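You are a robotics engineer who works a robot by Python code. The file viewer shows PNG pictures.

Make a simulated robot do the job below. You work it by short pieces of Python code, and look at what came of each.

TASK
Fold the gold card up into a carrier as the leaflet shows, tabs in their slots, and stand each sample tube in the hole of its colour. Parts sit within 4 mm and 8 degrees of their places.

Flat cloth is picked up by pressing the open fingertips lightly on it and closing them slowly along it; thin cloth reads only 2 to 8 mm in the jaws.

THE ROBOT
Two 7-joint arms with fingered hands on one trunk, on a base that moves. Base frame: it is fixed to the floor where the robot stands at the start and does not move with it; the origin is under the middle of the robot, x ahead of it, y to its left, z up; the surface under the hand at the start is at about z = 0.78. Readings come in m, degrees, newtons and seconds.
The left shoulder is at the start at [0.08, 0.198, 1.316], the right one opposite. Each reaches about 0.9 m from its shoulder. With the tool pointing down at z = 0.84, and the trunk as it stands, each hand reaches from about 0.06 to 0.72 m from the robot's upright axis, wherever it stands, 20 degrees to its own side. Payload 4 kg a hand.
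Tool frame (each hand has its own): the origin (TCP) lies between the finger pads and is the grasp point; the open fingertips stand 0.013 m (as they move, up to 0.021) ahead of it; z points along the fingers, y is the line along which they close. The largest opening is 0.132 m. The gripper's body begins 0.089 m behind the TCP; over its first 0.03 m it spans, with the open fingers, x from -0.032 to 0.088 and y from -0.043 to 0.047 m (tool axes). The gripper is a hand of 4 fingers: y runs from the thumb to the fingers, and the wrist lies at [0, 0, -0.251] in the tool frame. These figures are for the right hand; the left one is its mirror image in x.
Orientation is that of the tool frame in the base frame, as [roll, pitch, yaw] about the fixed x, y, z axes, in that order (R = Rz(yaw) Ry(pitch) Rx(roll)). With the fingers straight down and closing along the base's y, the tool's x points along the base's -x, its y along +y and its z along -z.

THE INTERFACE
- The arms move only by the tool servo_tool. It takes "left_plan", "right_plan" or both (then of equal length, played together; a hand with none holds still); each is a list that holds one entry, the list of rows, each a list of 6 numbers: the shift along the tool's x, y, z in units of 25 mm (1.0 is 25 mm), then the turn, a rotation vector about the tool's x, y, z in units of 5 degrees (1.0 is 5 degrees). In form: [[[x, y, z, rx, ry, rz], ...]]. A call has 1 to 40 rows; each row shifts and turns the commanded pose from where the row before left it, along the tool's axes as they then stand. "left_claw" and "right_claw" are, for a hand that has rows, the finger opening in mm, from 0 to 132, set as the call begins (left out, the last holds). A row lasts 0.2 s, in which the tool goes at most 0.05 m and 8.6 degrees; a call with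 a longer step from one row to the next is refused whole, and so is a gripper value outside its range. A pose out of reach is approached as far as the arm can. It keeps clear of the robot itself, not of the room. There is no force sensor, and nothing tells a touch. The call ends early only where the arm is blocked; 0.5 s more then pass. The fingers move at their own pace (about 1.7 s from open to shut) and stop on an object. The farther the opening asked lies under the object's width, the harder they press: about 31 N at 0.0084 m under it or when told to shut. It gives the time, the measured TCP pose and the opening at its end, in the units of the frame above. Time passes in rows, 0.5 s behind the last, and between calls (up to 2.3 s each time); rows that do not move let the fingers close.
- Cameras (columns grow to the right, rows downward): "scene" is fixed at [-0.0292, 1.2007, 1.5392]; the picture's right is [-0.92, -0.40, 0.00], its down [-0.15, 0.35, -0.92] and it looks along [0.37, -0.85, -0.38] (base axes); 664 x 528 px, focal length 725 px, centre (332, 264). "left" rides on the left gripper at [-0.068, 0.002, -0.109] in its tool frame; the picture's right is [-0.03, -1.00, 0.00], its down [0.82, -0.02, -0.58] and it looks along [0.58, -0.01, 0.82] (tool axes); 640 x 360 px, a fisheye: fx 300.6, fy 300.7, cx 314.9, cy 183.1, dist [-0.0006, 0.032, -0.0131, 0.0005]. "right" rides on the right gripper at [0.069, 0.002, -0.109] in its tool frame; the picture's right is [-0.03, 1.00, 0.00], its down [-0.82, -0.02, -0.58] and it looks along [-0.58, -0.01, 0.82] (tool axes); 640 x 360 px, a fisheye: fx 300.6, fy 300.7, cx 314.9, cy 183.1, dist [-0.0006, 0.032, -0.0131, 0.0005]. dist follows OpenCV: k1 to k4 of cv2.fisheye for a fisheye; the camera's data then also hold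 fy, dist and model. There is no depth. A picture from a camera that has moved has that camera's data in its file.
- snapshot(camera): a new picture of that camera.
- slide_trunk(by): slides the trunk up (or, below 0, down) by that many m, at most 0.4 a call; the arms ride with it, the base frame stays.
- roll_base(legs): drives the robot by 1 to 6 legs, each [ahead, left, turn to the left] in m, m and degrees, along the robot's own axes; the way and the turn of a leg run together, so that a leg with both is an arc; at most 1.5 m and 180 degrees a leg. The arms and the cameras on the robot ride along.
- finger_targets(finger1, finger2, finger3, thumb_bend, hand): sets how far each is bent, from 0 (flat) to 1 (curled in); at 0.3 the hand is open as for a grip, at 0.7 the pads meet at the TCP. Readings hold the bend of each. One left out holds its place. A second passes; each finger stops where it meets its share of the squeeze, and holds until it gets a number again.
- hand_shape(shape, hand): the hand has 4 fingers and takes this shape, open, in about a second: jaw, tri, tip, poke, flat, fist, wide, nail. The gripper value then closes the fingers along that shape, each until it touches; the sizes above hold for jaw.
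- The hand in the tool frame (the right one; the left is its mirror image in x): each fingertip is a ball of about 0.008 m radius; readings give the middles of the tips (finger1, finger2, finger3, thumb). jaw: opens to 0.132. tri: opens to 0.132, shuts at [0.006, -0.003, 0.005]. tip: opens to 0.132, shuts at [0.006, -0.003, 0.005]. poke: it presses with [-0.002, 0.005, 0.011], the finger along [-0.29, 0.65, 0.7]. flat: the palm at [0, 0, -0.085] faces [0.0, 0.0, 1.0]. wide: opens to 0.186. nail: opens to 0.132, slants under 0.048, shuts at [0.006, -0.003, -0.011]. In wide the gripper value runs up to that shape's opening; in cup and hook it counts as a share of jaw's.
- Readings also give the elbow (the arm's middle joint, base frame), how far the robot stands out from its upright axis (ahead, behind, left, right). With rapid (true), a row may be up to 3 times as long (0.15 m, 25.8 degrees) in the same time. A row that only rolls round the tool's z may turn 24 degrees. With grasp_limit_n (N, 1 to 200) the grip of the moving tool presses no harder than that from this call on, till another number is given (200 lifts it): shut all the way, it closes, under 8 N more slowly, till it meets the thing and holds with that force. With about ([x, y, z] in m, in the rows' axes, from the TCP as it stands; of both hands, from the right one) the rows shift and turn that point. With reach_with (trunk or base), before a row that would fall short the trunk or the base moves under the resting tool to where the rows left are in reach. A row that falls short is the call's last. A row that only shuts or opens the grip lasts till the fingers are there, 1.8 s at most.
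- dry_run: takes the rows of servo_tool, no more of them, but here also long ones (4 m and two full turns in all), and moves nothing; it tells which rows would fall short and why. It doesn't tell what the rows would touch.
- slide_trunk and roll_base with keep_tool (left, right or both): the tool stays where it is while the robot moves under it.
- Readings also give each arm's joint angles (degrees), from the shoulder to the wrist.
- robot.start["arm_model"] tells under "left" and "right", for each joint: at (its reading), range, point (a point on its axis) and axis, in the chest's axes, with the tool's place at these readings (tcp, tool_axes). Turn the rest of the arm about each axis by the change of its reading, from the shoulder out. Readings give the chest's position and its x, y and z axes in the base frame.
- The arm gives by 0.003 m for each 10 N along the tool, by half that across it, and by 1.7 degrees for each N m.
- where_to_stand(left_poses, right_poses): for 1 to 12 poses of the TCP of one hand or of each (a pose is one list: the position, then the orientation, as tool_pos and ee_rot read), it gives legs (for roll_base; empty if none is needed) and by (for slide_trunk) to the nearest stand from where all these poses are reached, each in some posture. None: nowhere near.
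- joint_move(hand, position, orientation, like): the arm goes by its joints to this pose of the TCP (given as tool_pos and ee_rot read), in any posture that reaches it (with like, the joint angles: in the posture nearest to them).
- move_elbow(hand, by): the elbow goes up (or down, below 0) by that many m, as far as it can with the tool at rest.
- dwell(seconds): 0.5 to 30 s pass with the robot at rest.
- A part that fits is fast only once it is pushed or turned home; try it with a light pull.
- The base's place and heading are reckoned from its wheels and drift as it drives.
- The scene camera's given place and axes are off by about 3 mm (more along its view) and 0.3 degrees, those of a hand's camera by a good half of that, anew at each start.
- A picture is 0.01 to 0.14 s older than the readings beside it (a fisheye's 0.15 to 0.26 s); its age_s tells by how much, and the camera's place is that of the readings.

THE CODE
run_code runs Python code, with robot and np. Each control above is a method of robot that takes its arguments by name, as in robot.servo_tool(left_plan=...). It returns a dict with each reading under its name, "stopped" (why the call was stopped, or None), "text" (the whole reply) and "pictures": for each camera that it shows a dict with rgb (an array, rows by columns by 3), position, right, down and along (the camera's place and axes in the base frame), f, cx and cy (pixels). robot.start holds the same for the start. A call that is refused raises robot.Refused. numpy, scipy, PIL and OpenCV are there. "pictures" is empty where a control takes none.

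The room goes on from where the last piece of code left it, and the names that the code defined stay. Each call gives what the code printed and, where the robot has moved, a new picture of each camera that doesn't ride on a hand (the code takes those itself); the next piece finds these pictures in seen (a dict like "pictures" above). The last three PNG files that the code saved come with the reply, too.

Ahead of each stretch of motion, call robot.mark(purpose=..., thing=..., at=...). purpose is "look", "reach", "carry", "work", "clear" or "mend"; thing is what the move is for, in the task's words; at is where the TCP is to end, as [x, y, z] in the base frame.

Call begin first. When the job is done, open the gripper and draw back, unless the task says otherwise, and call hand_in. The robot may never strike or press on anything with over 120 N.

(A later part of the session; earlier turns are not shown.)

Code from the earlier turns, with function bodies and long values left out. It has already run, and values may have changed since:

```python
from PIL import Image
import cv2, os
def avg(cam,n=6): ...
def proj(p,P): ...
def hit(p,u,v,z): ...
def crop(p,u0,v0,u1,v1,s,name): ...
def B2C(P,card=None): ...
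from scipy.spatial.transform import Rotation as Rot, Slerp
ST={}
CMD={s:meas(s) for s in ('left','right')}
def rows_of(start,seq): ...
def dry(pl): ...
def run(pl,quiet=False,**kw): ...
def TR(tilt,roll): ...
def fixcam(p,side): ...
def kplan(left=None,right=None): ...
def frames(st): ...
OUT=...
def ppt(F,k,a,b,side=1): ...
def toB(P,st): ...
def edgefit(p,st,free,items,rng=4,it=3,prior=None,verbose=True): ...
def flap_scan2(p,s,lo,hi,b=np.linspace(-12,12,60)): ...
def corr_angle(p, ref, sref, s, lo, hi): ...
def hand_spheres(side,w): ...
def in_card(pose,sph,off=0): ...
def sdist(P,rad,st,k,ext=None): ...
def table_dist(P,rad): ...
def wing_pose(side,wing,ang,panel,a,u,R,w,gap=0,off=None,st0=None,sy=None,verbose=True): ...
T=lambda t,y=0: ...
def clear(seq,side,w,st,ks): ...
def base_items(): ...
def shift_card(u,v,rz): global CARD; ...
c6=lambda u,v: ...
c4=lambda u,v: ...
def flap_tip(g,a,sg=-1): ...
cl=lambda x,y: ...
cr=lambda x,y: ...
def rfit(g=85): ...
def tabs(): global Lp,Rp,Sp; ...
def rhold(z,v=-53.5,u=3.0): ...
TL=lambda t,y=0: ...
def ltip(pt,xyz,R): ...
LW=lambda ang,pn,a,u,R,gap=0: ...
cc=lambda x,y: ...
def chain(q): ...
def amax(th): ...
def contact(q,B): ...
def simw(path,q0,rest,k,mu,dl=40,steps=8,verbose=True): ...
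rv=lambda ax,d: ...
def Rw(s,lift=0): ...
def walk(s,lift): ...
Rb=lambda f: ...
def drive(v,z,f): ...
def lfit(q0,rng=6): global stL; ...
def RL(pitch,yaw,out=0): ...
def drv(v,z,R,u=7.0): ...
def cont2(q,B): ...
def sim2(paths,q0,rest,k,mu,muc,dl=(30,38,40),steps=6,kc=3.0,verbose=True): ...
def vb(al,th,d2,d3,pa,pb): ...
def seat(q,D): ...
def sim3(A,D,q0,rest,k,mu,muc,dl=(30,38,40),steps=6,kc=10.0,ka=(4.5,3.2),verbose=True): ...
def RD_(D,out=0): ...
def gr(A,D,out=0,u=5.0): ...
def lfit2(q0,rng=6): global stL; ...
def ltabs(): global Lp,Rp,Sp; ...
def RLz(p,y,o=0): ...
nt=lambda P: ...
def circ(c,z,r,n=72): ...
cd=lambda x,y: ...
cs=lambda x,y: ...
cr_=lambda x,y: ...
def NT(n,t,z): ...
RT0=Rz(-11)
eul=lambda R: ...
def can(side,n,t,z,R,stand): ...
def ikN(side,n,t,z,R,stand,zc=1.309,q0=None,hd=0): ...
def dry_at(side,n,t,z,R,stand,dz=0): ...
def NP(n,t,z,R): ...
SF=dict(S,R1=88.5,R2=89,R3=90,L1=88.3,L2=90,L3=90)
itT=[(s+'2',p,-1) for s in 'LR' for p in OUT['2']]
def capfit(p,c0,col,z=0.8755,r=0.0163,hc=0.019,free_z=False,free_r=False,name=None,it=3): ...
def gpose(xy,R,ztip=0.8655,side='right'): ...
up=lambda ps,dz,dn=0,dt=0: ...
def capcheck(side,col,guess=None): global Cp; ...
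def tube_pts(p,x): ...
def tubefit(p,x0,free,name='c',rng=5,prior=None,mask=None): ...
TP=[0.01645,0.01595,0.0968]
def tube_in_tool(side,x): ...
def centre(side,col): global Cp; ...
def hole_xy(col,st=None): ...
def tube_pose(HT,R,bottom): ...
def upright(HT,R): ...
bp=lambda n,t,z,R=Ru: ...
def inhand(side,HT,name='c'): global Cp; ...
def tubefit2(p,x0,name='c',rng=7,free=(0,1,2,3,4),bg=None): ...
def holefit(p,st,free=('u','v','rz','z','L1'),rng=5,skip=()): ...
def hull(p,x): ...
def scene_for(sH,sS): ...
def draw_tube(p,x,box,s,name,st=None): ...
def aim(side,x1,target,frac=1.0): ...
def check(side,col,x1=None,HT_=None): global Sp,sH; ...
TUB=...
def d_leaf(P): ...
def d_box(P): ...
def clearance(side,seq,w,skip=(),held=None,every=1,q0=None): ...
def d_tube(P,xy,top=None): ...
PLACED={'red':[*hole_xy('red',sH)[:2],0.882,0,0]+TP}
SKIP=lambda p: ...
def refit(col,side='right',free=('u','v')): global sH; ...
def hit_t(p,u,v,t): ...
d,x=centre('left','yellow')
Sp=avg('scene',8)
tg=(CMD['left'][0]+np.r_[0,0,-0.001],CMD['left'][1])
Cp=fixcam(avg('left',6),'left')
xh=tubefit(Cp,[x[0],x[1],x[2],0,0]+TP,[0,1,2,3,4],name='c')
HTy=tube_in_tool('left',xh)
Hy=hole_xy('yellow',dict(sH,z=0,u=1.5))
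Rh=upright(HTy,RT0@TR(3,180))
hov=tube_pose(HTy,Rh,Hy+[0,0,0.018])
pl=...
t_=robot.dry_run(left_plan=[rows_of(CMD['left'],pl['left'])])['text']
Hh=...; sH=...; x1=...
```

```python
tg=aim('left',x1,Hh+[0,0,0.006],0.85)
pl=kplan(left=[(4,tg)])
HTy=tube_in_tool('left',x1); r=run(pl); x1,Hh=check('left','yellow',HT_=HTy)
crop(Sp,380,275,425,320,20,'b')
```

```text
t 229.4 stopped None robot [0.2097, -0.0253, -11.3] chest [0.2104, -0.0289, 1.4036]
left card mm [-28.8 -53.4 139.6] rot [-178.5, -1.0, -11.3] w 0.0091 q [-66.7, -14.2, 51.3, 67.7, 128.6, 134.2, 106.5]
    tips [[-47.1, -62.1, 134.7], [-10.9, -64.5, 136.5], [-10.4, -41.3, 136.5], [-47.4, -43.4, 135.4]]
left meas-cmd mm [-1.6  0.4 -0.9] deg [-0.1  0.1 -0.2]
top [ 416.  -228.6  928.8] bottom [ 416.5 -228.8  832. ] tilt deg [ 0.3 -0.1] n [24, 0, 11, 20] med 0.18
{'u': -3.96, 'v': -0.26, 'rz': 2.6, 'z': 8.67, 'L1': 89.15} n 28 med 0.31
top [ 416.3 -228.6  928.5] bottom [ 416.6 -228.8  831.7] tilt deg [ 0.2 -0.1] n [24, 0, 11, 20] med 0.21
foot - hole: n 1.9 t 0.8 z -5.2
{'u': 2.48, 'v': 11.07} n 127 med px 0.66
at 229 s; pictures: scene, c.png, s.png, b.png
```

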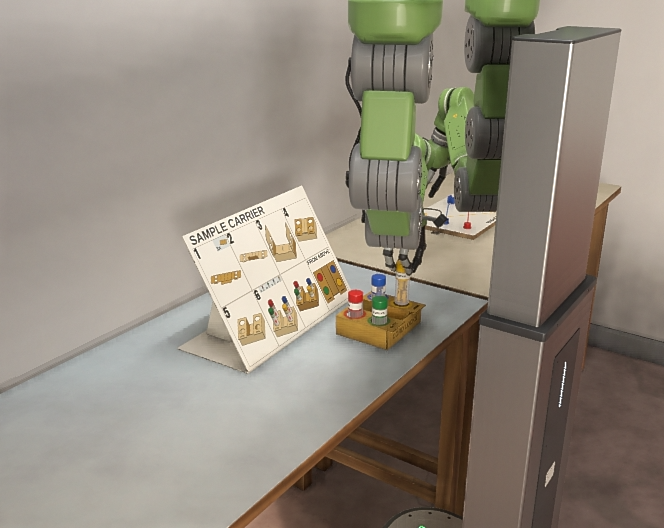

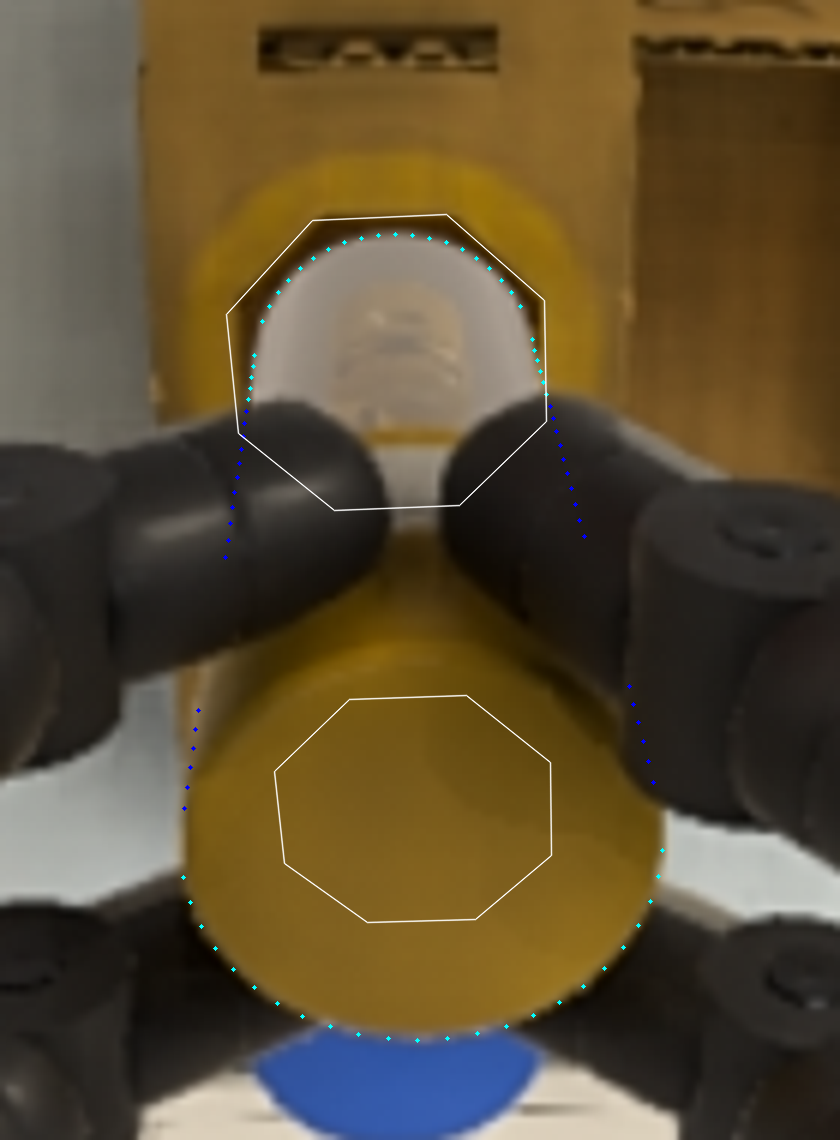

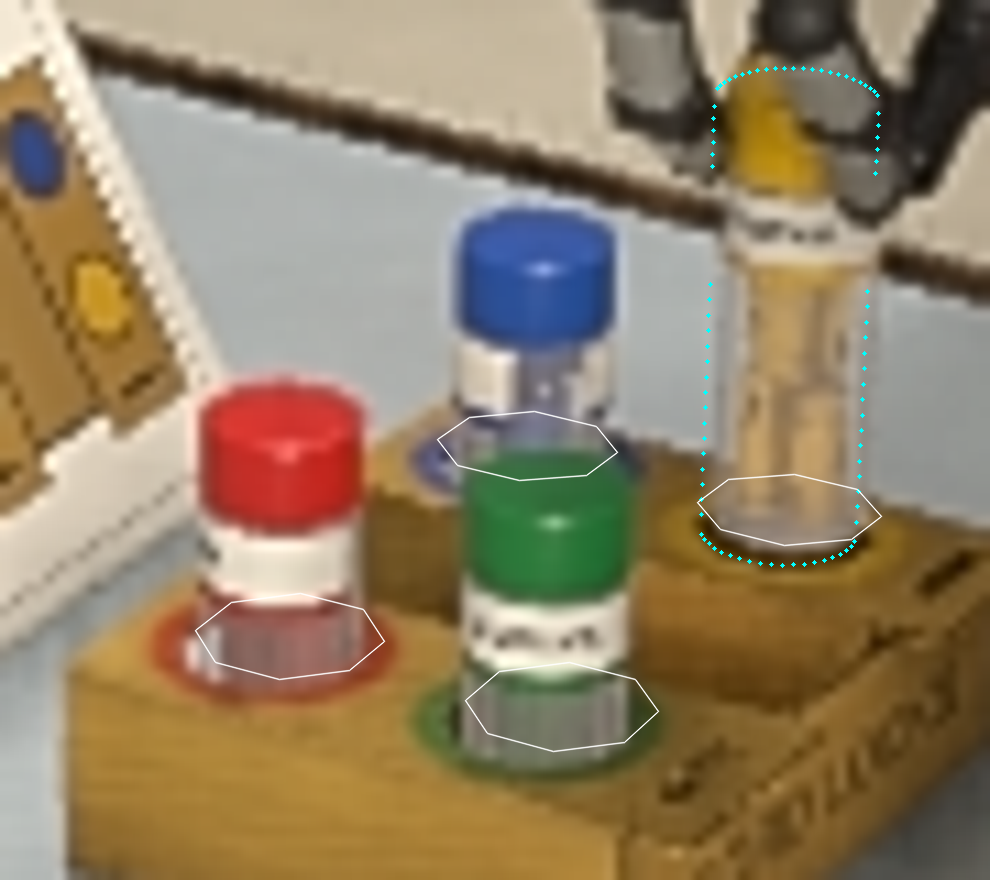

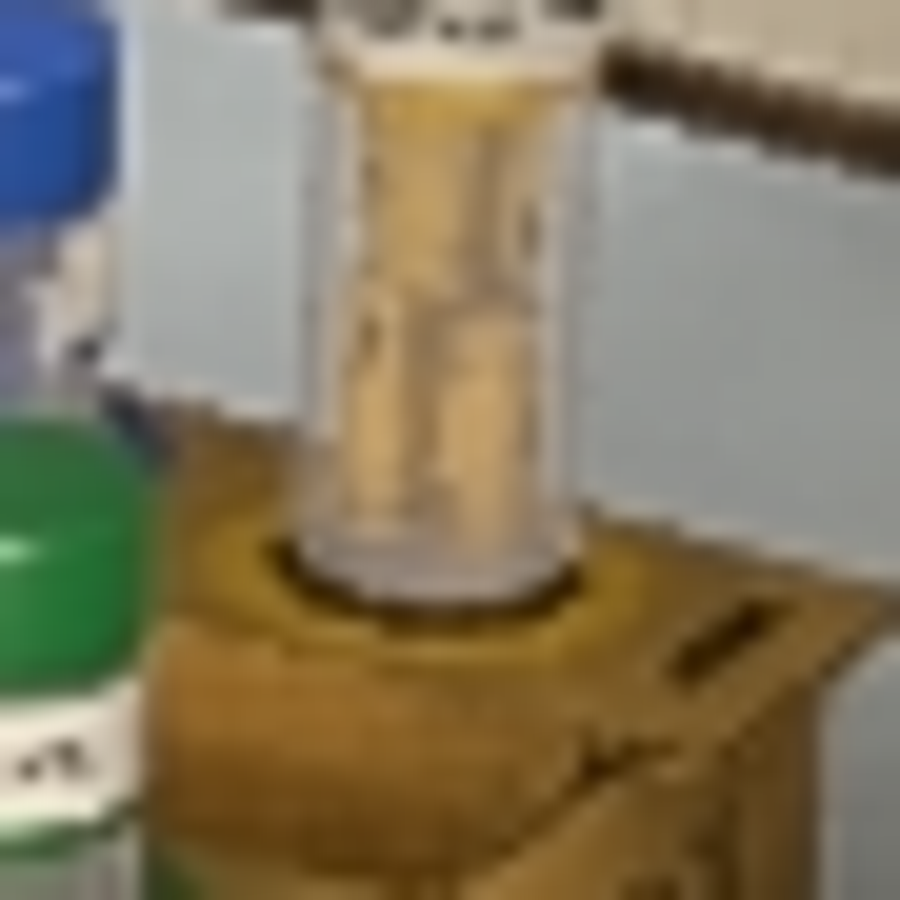

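```python
sH=dict(sH,u=1.7,v=-0.8,rz=-0.2,z=0.0,L1=89.0)
t1=up(CMD['left'],-0.002,0.0006,0); t2=up(t1,-0.013)
r=run(kplan(left=[(2,t1),(6,t2)]))
Cp=fixcam(avg('left',6),'left'); Image.fromarray(Cp['rgb']).resize((1280,720),Image.BICUBIC).save('a.png')
Sp=avg('scene',8); crop(Sp,330,260,430,355,10,'b')
```

```text
t 231.1 stopped None robot [0.2097, -0.0253, -11.3] chest [0.2105, -0.029, 1.4036]
left card mm [-28.4 -52.8 124.6] rot [-178.5, -1.0, -11.3] w 0.0091 q [-66.6, -13.2, 48.4, 67.8, 130.7, 130.9, 108.7]
    tips [[-46.6, -61.6, 119.7], [-10.5, -64.0, 121.5], [-10.0, -40.8, 121.5], [-47.0, -42.8, 120.4]]
left meas-cmd mm [-1.8  0.9 -0.9] deg [-0.1  0.1 -0.2]
at 231 s; pictures: scene, a.png, b.png
```

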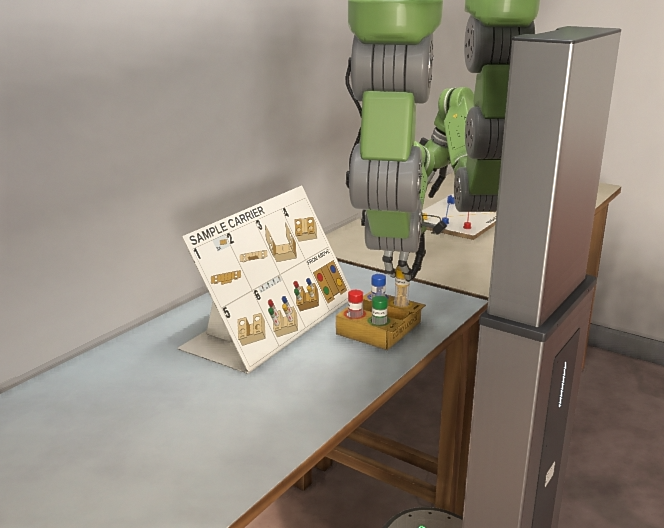

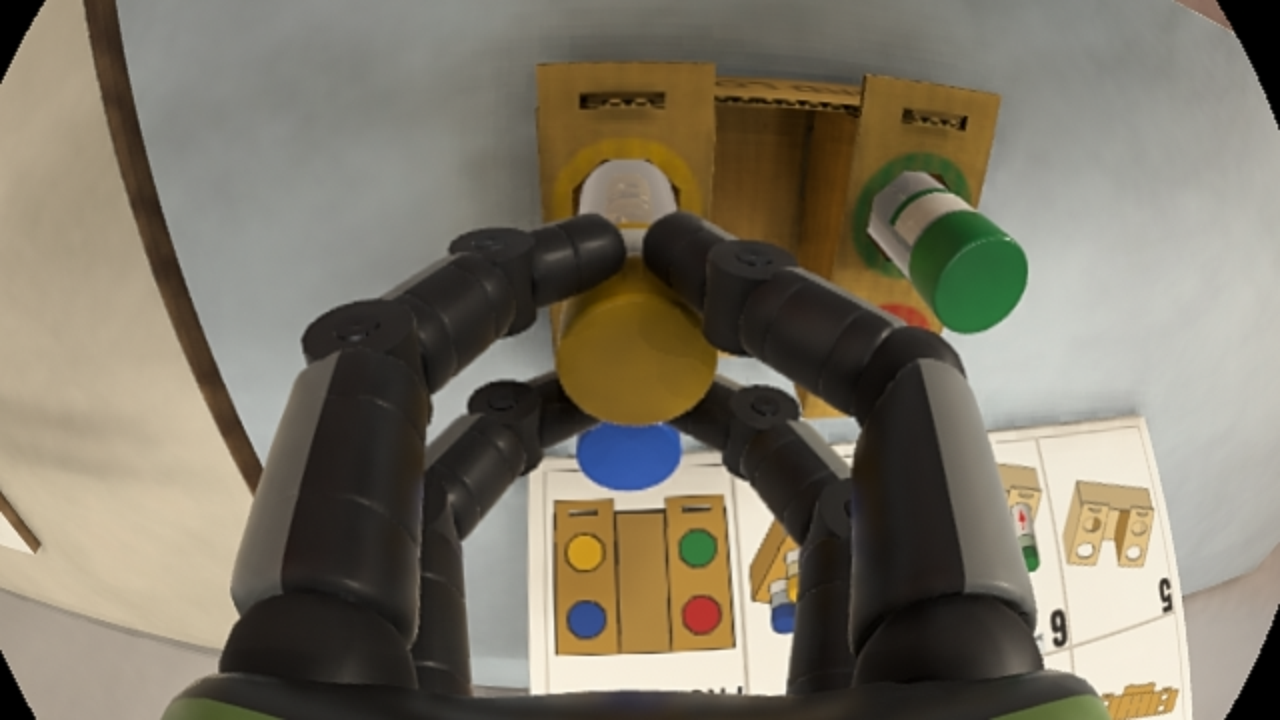

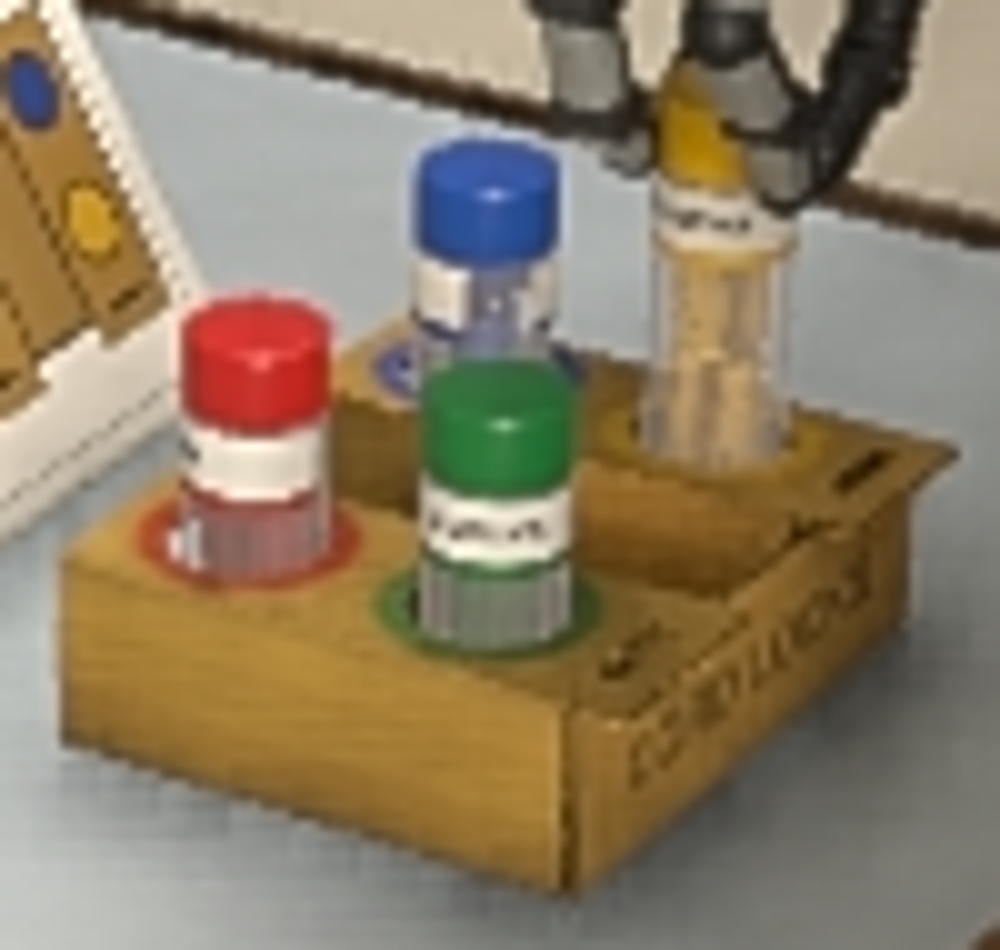

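```python
r=run(kplan(left=[(4,up(CMD['left'],-0.028)),(7,up(CMD['left'],-0.0338))]))
Cp=fixcam(avg('left',6),'left'); Image.fromarray(Cp['rgb']).resize((1280,720),Image.BICUBIC).save('a.png')
Sp=avg('scene',8); crop(Sp,330,260,430,355,10,'b')
```

```text
t 233.7 stopped None robot [0.2097, -0.0253, -11.3] chest [0.2103, -0.0289, 1.4036]
left card mm [-26.  -53.5  90.6] rot [-178.5, -1.0, -11.3] w 0.0094 q [-66.5, -10.8, 42.1, 67.1, 135.5, 123.4, 113.5]
    tips [[-44.3, -62.3, 85.7], [-8.2, -64.7, 87.5], [-7.7, -41.5, 87.5], [-45.3, -43.3, 85.9]]
left meas-cmd mm [ 0.5  0.2 -1.1] deg [-0.1  0.1 -0.2]
at 234 s; pictures: scene, a.png, b.png
```

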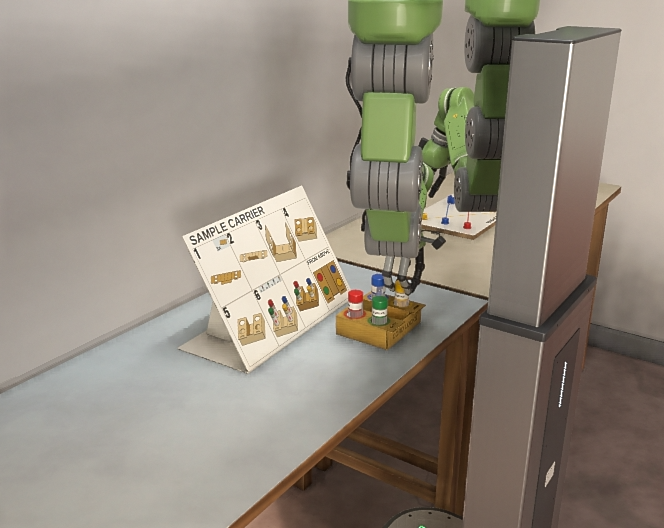

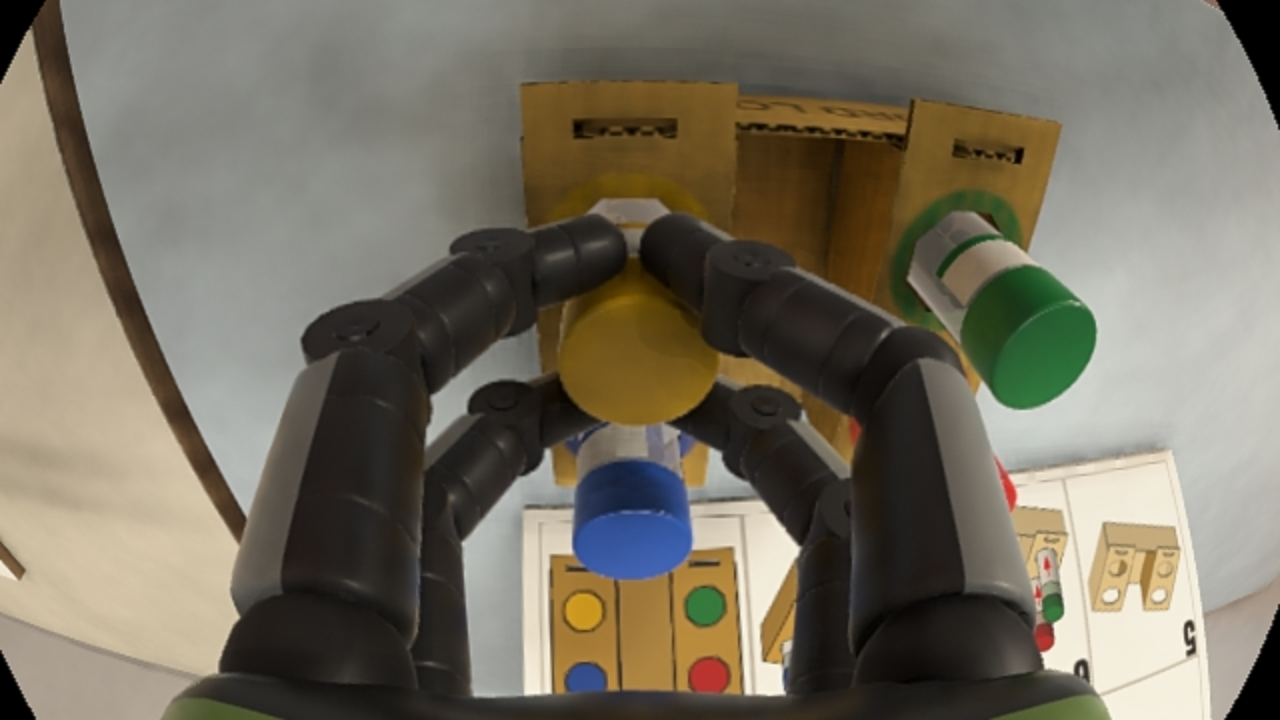

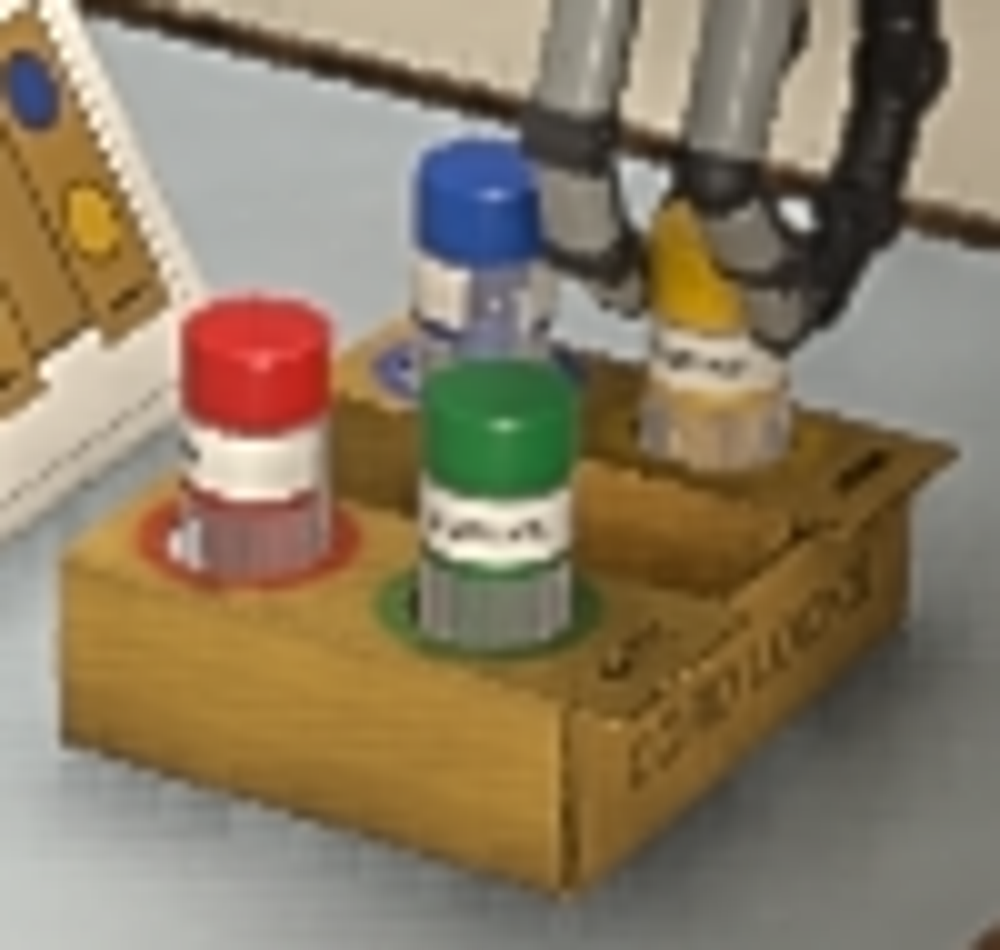

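```python
tg=NP(0.45,-0.095,1.0,TR(1,180))
pl=kplan(left=[(3,CMD['left']),(7,up(CMD['left'],0.05)),(13,tg)])
TUB['yellow']=hole_xy('yellow',sH)[:2]
clearance('left',pl['left'],46,every=2)
t_=robot.dry_run(left_plan=[rows_of(CMD['left'],pl['left'])])['text']; print(t_[:100])
if 'every row is in reach' in t_:
    robot.mark(purpose='clear',thing='yellow sample tube',at=[float(v) for v in tg[0]])
    r=run(pl,left_claw=48)
    Lp=fixcam(avg('left',8),'left'); Image.fromarray(Lp['rgb']).resize((1280,720),Image.BICUBIC).save('a.png')
    Sp=avg('scene',10); crop(Sp,330,260,430,355,10,'b')
```

```text
0 [ 0.4535 -0.1467] 0.872 {'box': 27, 'green': 36, 'blue': 27, 'yellow': 9, 'red': 49} elb [0.3269 0.1281] 1.115 [-66, -10, 42, 67, 136, 123, 113] 
2 [ 0.4535 -0.1467] 0.872 {'box': 27, 'green': 36, 'blue': 27, 'yellow': 9, 'red': 49} elb [0.3269 0.1281] 1.115 [-66, -10, 42, 67, 136, 123, 113] 
4 [ 0.4535 -0.1467] 0.89 {'box': 45, 'green': 42, 'blue': 27, 'yellow': 9, 'red': 54} elb [0.3272 0.1274] 1.119 [-66, -11, 45, 67, 133, 128, 111] 
6 [ 0.4535 -0.1467] 0.922 {'box': 76, 'green': 57, 'blue': 41, 'yellow': 30, 'red': 68} elb [0.3282 0.1251] 1.128 [-66, -13, 50, 68, 128, 135, 106] 
8 [ 0.4526 -0.1333] 0.953 {'green': 70, 'blue': 64, 'yellow': 56, 'red': 79} elb [0.3252 0.1347] 1.137 [-65, -18, 57, 70, 123, 143, 99] 
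10 [ 0.4509 -0.1084] 0.985 {} elb [0.3184 0.1543] 1.147 [-64, -26, 66, 74, 117, 150, 92] 
12 [ 0.45  -0.095] 1.0 {} elb [0.3142 0.1649] 1.153 [-63, -30, 70, 75, 114, 153, 88] 
every row is in reach
left fingertips at the last pose, as now bent (base frame): [[0.404, -0.184, 0
t 237.5 stopped None robot [0.2097, -0.0253, -11.3] chest [0.2104, -0.0285, 1.4035]
left card mm [-29.4  -1.6 218.8] rot [-179.8, -1.0, -11.0] w 0.0482 q [-63.3, -31.7, 71.9, 74.5, 115.3, 152.1, 89.6]
    tips [[-48.0, -32.6, 213.3], [-12.2, -34.0, 214.2], [-10.6, 29.6, 213.9], [-46.9, 31.0, 213.8]]
left meas-cmd mm [-0.7  0.4 -1.2] deg [ 0.2 -0.   0. ]
at 238 s; pictures: scene, a.png, b.png
```

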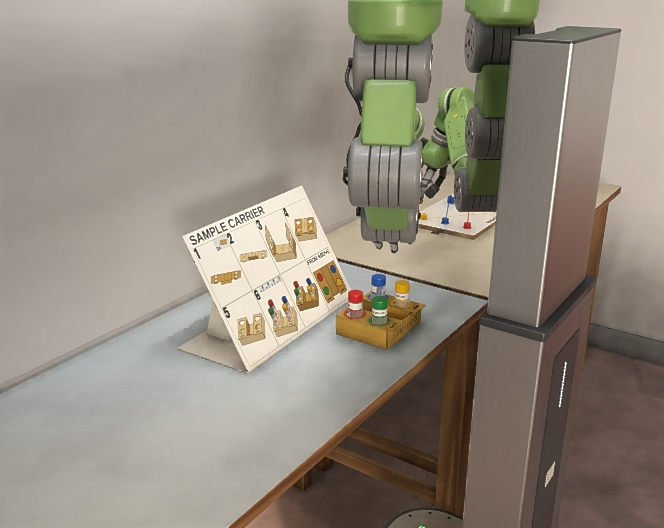

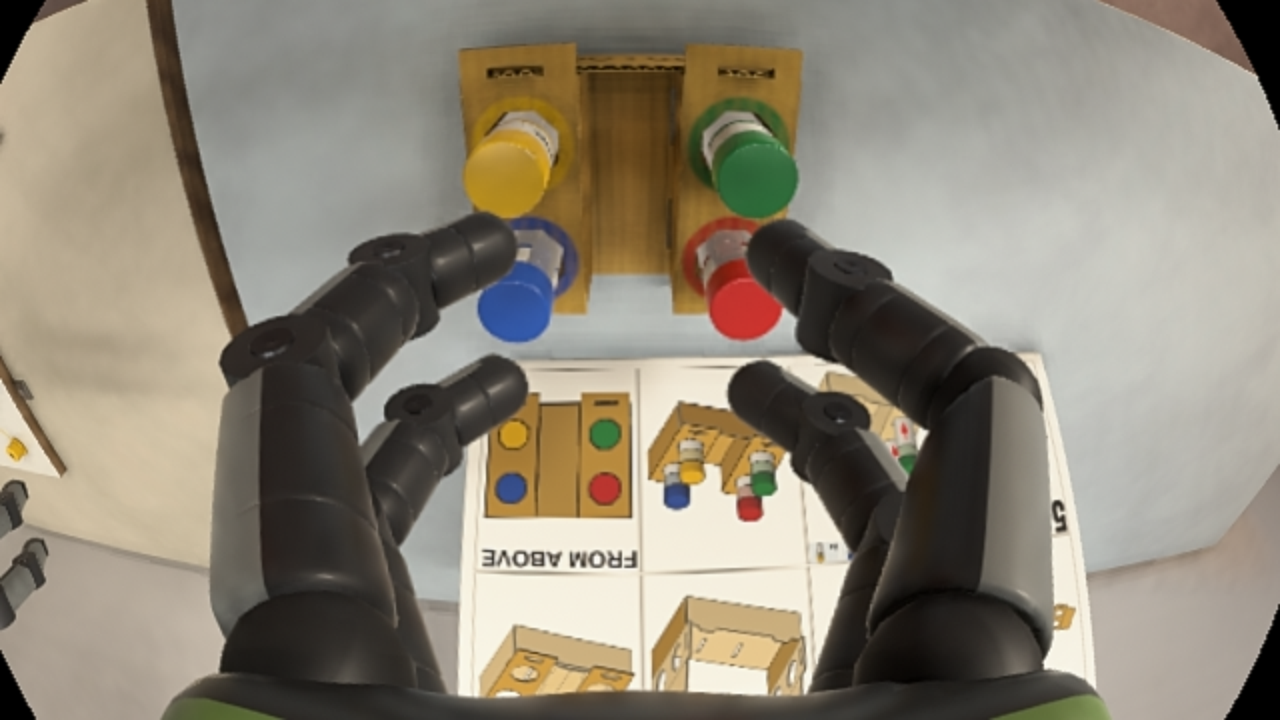

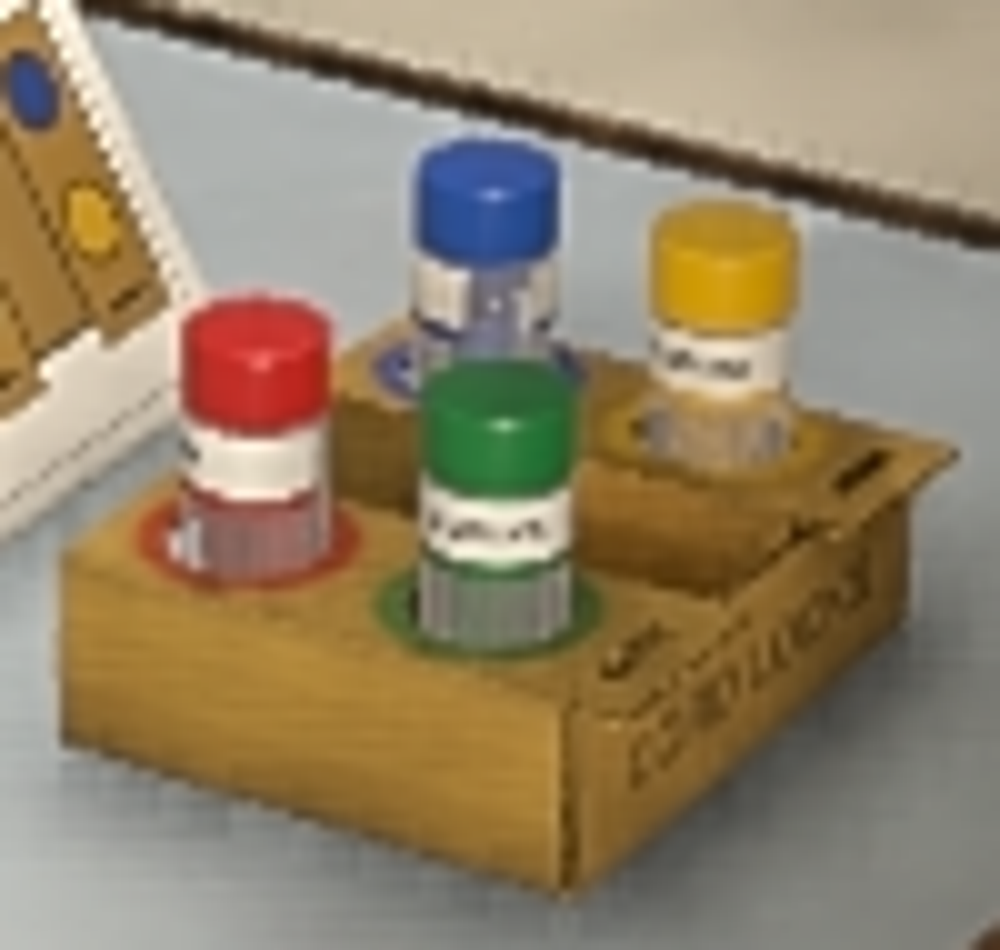

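```python
print(itT[:3] if isinstance(itT,list) else itT, len(itT)); print(SF)
crop(Lp,220,10,410,180,6,'c')
for col in ('red','green','blue','yellow'):
    c0=hole_xy(col,sH); x=capfit(Lp,c0[:2],col,r=0.0162,hc=0.018,z=0.880)
    print('   off hole mm',np.round(nt(x[:2]-c0[:2])*1000,1))
A_=Image.fromarray(robot.start['pictures']['scene']['rgb']); B_=Image.fromarray(Sp['rgb'])
W_=Image.new('RGB',(664*2,528)); W_.paste(A_,(0,0)); W_.paste(B_,(664,0)); W_.save('b.png')
```

```text
(p, st, name, box=None, s=2, panels=None, sides=(1,))
[('L2', [(0, -75.8), (53.1, -75.8), (53.1, 64.5), (0, 64.5), (0, -75.8)], -1), ('L2', [(13, -66.2), (38.9, -66.2), (38.9, -61.4), (13, -61.4), (13, -66.2)], -1), ('L2', [(np.float64(44.349999999999994), np.float64(40.02802666341051)), (np.float64(34.12802666341051), np.float64(50.25)), (np.float64(19.67197333658949), np.float64(50.25)), (np.float64(9.45), np.float64(40.02802666341051)), (np.float64(9.449999999999996), np.float64(25.57197333658949)), (np.float64(19.67197333658948), np.float64(15.350000000000001)), (np.float64(34.12802666341051), np.float64(15.349999999999998)), (np.float64(44.349999999999994), np.float64(25.571973336589476)), (np.float64(44.349999999999994), np.float64(40.02802666341051))], -1)] 8
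{'F': 90.5, 'L1': 88.3, 'L2': 90, 'L3': 90, 'R1': 88.5, 'R2': 89, 'R3': 90}
red [ 492.7 -137.9  880.    16.2   18. ] nt [ 0.51   -0.0414] n 72 med 0.47
   off hole mm [-2.1  0. ]
green [ 434.2 -129.   880.    16.2   18. ] nt [ 0.4509 -0.0438] n 83 med 0.46
   off hole mm [-0.8 -1.1]
blue [ 476.7 -240.1  880.    16.2   18. ] nt [ 0.5137 -0.1447] n 76 med 0.41
   off hole mm [-0.5 -0.9]
yellow [ 416.7 -228.4  880.    16.2   18. ] nt [ 0.4526 -0.1447] n 89 med 0.42
   off hole mm [-1.1  0.4]
at 238 s; pictures: c.png, b.png
```

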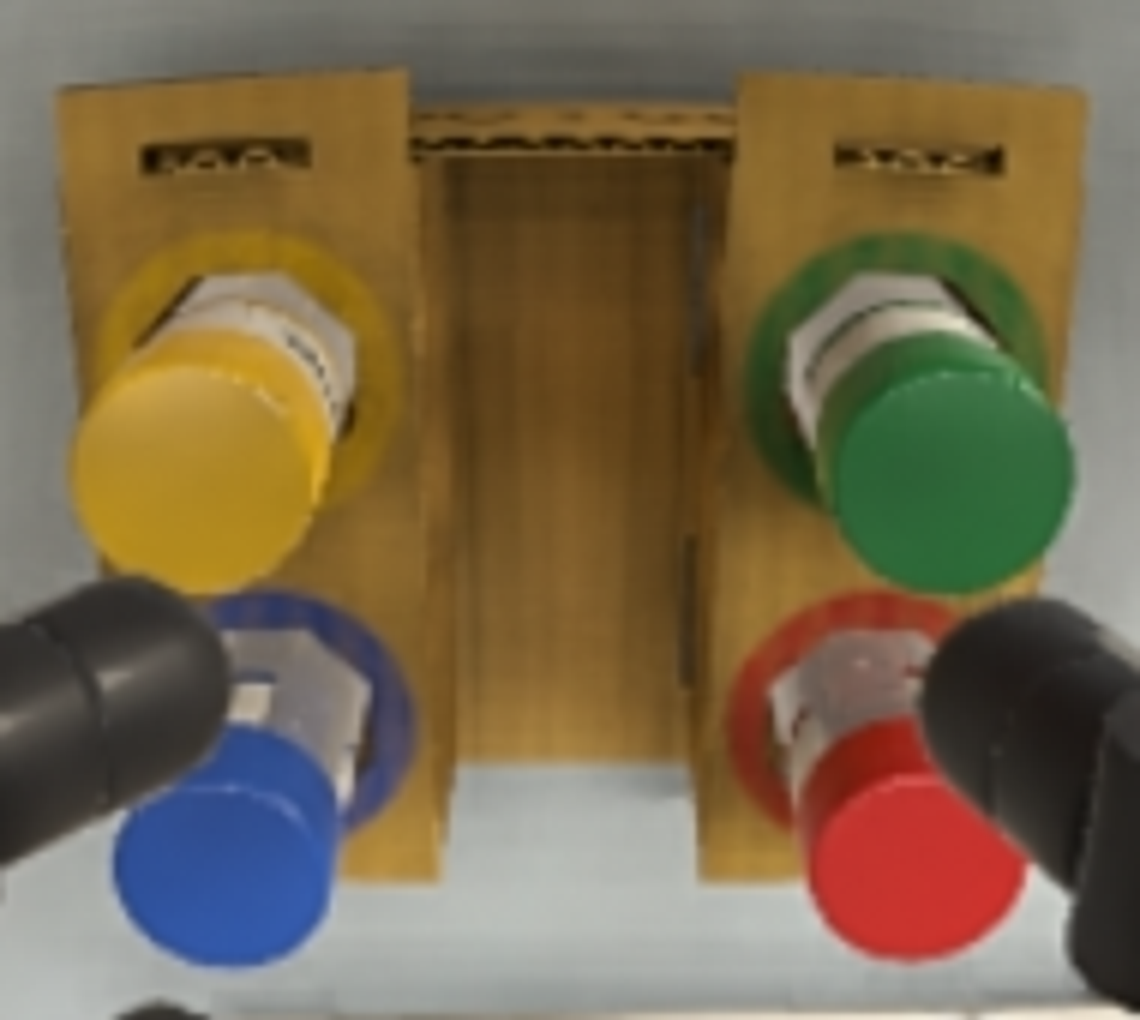

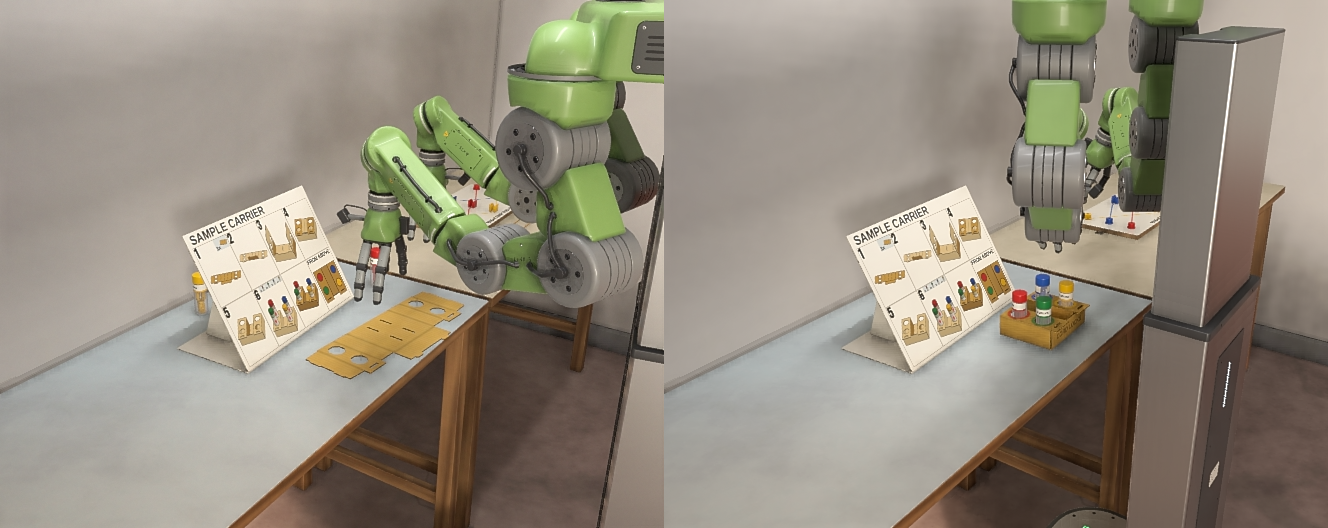

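```python
print({k:[np.round(np.array(p_,float),1).tolist() for p_ in v] for k,v in OUT.items() if k!='2'})
Lp=fixcam(avg('left',24),'left')
for col in ('yellow',): PLACED[col]=[*hole_xy(col,sH)[:2],0.882,0,0]+TP
sV=edgefit(Lp,dict(sH),free=['u','v','rz','z'],items=[(k,[(0,-20),(0,-75.8),(53.1,-75.8),(53.1,64.5),(20,64.5)],-1) for k in ('L2','R2')],rng=3)
im=Lp['rgb'].astype(float)[15:165,270:360]; im=(np.clip(im/190,0,1)**0.7*255).astype(np.uint8)
I=cv2.resize(im,None,fx=8,fy=8,interpolation=cv2.INTER_CUBIC); I2=I.copy(); F_=frames(sV)
px=lambda u_:np.round(((u_+0.5-np.array([270,15]))*8-0.5)).astype(np.int32)
for k in F_:
    if k in ('B','L3','R3'):
        for poly in OUT[k if k=='B' else '3']:
            poly=np.array(poly,float); cv2.polylines(I2,[px(proj(Lp,toB(ppt(F_,k,poly[:,0],poly[:,1],1 if k=='B' else -1),sV)))],False,(0,255,255) if k=='B' else (255,0,255),1,cv2.LINE_AA)
Image.fromarray(np.hstack([I,I2])).save('a.png'); print(list(F_))
```

```text
{'base': [[[-77.1, -64.0], [77.1, -64.0], [77.1, 64.5], [-77.1, 64.5], [-77.1, -64.0]], [[21.8, 16.0], [26.4, 16.0], [26.4, 47.5], [21.8, 47.5], [21.8, 16.0]], [[21.8, -47.5], [26.4, -47.5], [26.4, -16.0], [21.8, -16.0], [21.8, -47.5]], [[-26.4, 16.0], [-21.8, 16.0], [-21.8, 47.5], [-26.4, 47.5], [-26.4, 16.0]], [[-26.4, -47.5], [-21.8, -47.5], [-21.8, -16.0], [-26.4, -16.0], [-26.4, -47.5]]], 'F': [[[0.0, 77.1], [42.5, 77.1], [42.5, 63.0], [45.8, 62.5], [49.8, 58.7], [49.8, 41.7], [45.8, 38.5], [42.5, 38.0], [42.5, -38.0], [45.8, -38.5], [49.8, -41.7], [49.8, -58.7], [45.8, -62.5], [42.5, -63.0], [42.5, -77.1], [0.0, -77.1]]], '1': [[[0.0, -61.8], [44.4, -61.8], [44.4, 64.5], [0.0, 64.5], [0.0, -61.8]]], '3': [[[0.0, -61.0], [43.0, -58.5], [43.0, -45.5], [46.0, -43.0], [46.0, -20.0], [43.0, -17.5], [43.0, 17.5],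 [46.0, 20.0], [46.0, 43.0], [43.0, 45.5], [43.0, 59.0], [0.0, 62.0]]]}
{'u': 0.39, 'v': -1.2, 'rz': -0.21, 'z': 1.98} n 96 med px 0.27
['base', 'F', 'L1', 'L2', 'L3', 'R1', 'R2', 'R3']
at 238 s; pictures: a.png
```

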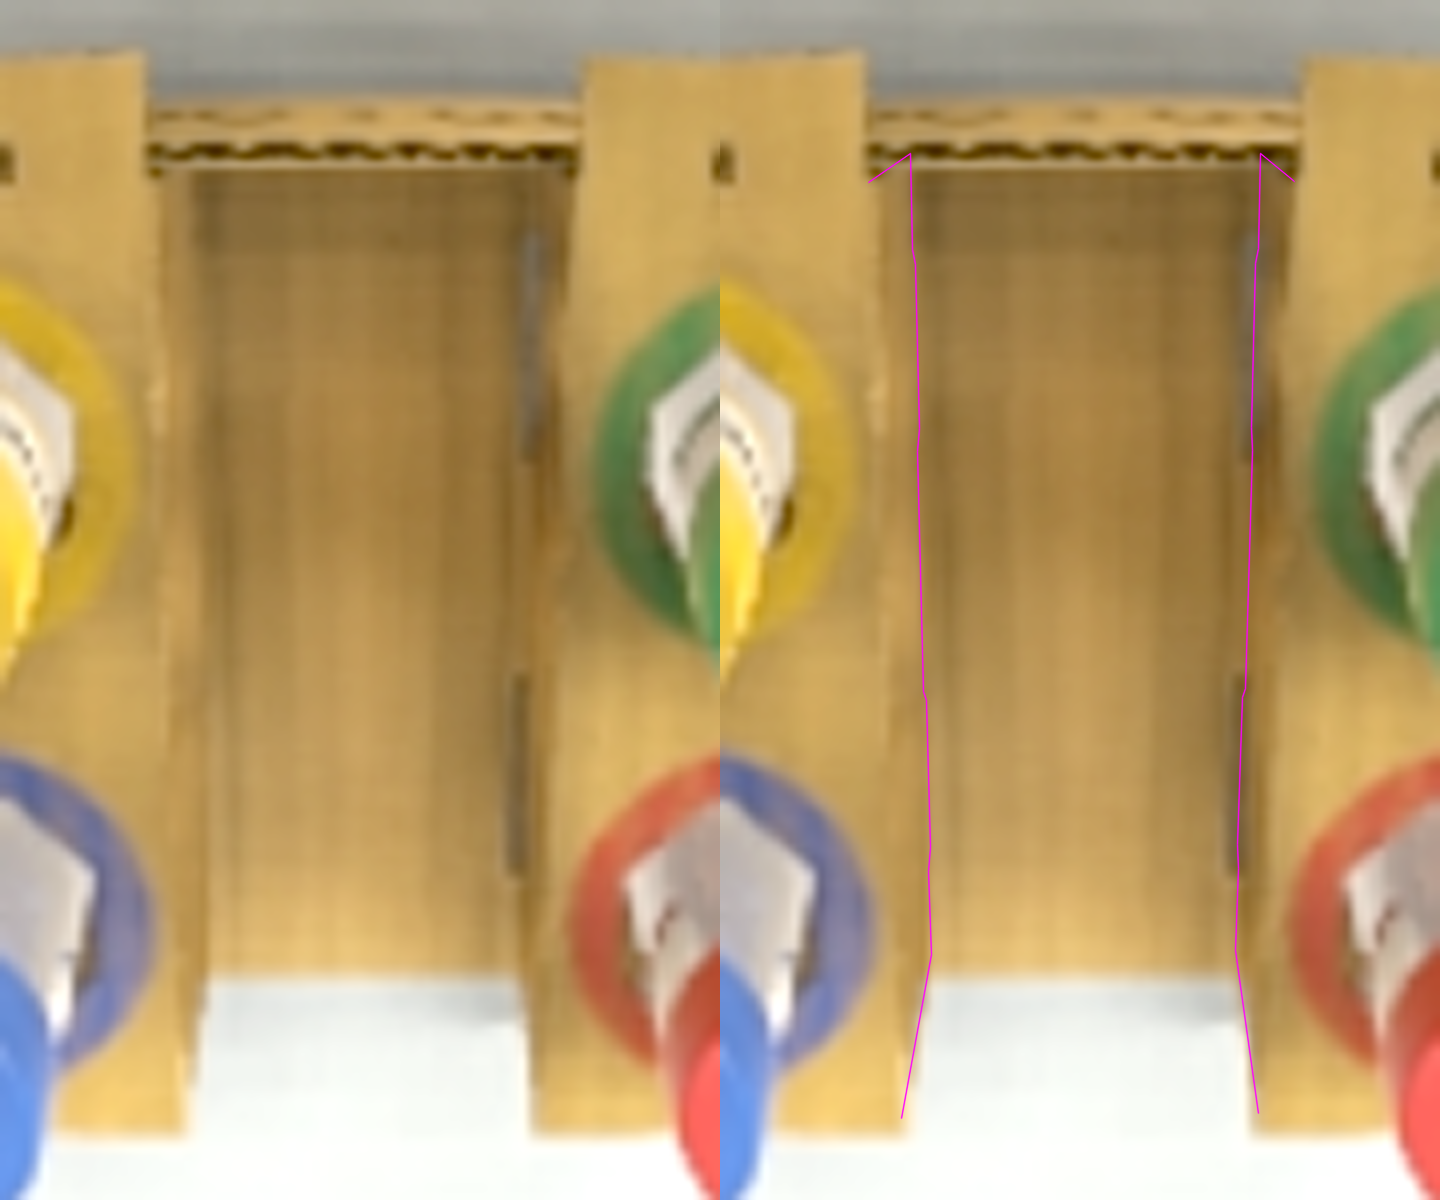

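```python
I2=I.copy(); sW=dict(sV)
for poly in OUT['base'][1:]:
    poly=np.array(poly,float); cv2.polylines(I2,[px(proj(Lp,toB(ppt(F_,'base',poly[:,0],poly[:,1],1),sW)))],False,(0,255,255),1,cv2.LINE_AA)
Image.fromarray(np.hstack([I,I2])).save('a.png')
# the feet of the two flaps where they meet the base's rear edge, and the tops' rear corners, in card mm
def cardpt(u,v,zc): return np.round(B2C(hit(Lp,u/8+270-0.5,v/8+15-0.5,0.78+zc/1000))*1000,1)
print('rear feet',cardpt(210,978,3.5),cardpt(519,978,3.5))
print('left slot, inner and outer edge',cardpt(504,870,3.5),cardpt(528,870,3.5))
print('top inner rear corners',cardpt(186,1135,49),cardpt(533,1137,49))
Rp=fixcam(avg('right',8),'right'); Image.fromarray(Rp['rgb']).resize((1280,720),Image.BICUBIC).save('b.png')
```

```text
rear feet [ 65.2 -24.2   3.5] [65.3 22.3  3.5]
left slot, inner and outer edge [47.4 19.5  3.5] [47.4 23.1  3.5]
top inner rear corners [ 65.6 -25.   49. ] [66.  21.6 49. ]
at 238 s; pictures: a.png, b.png
```

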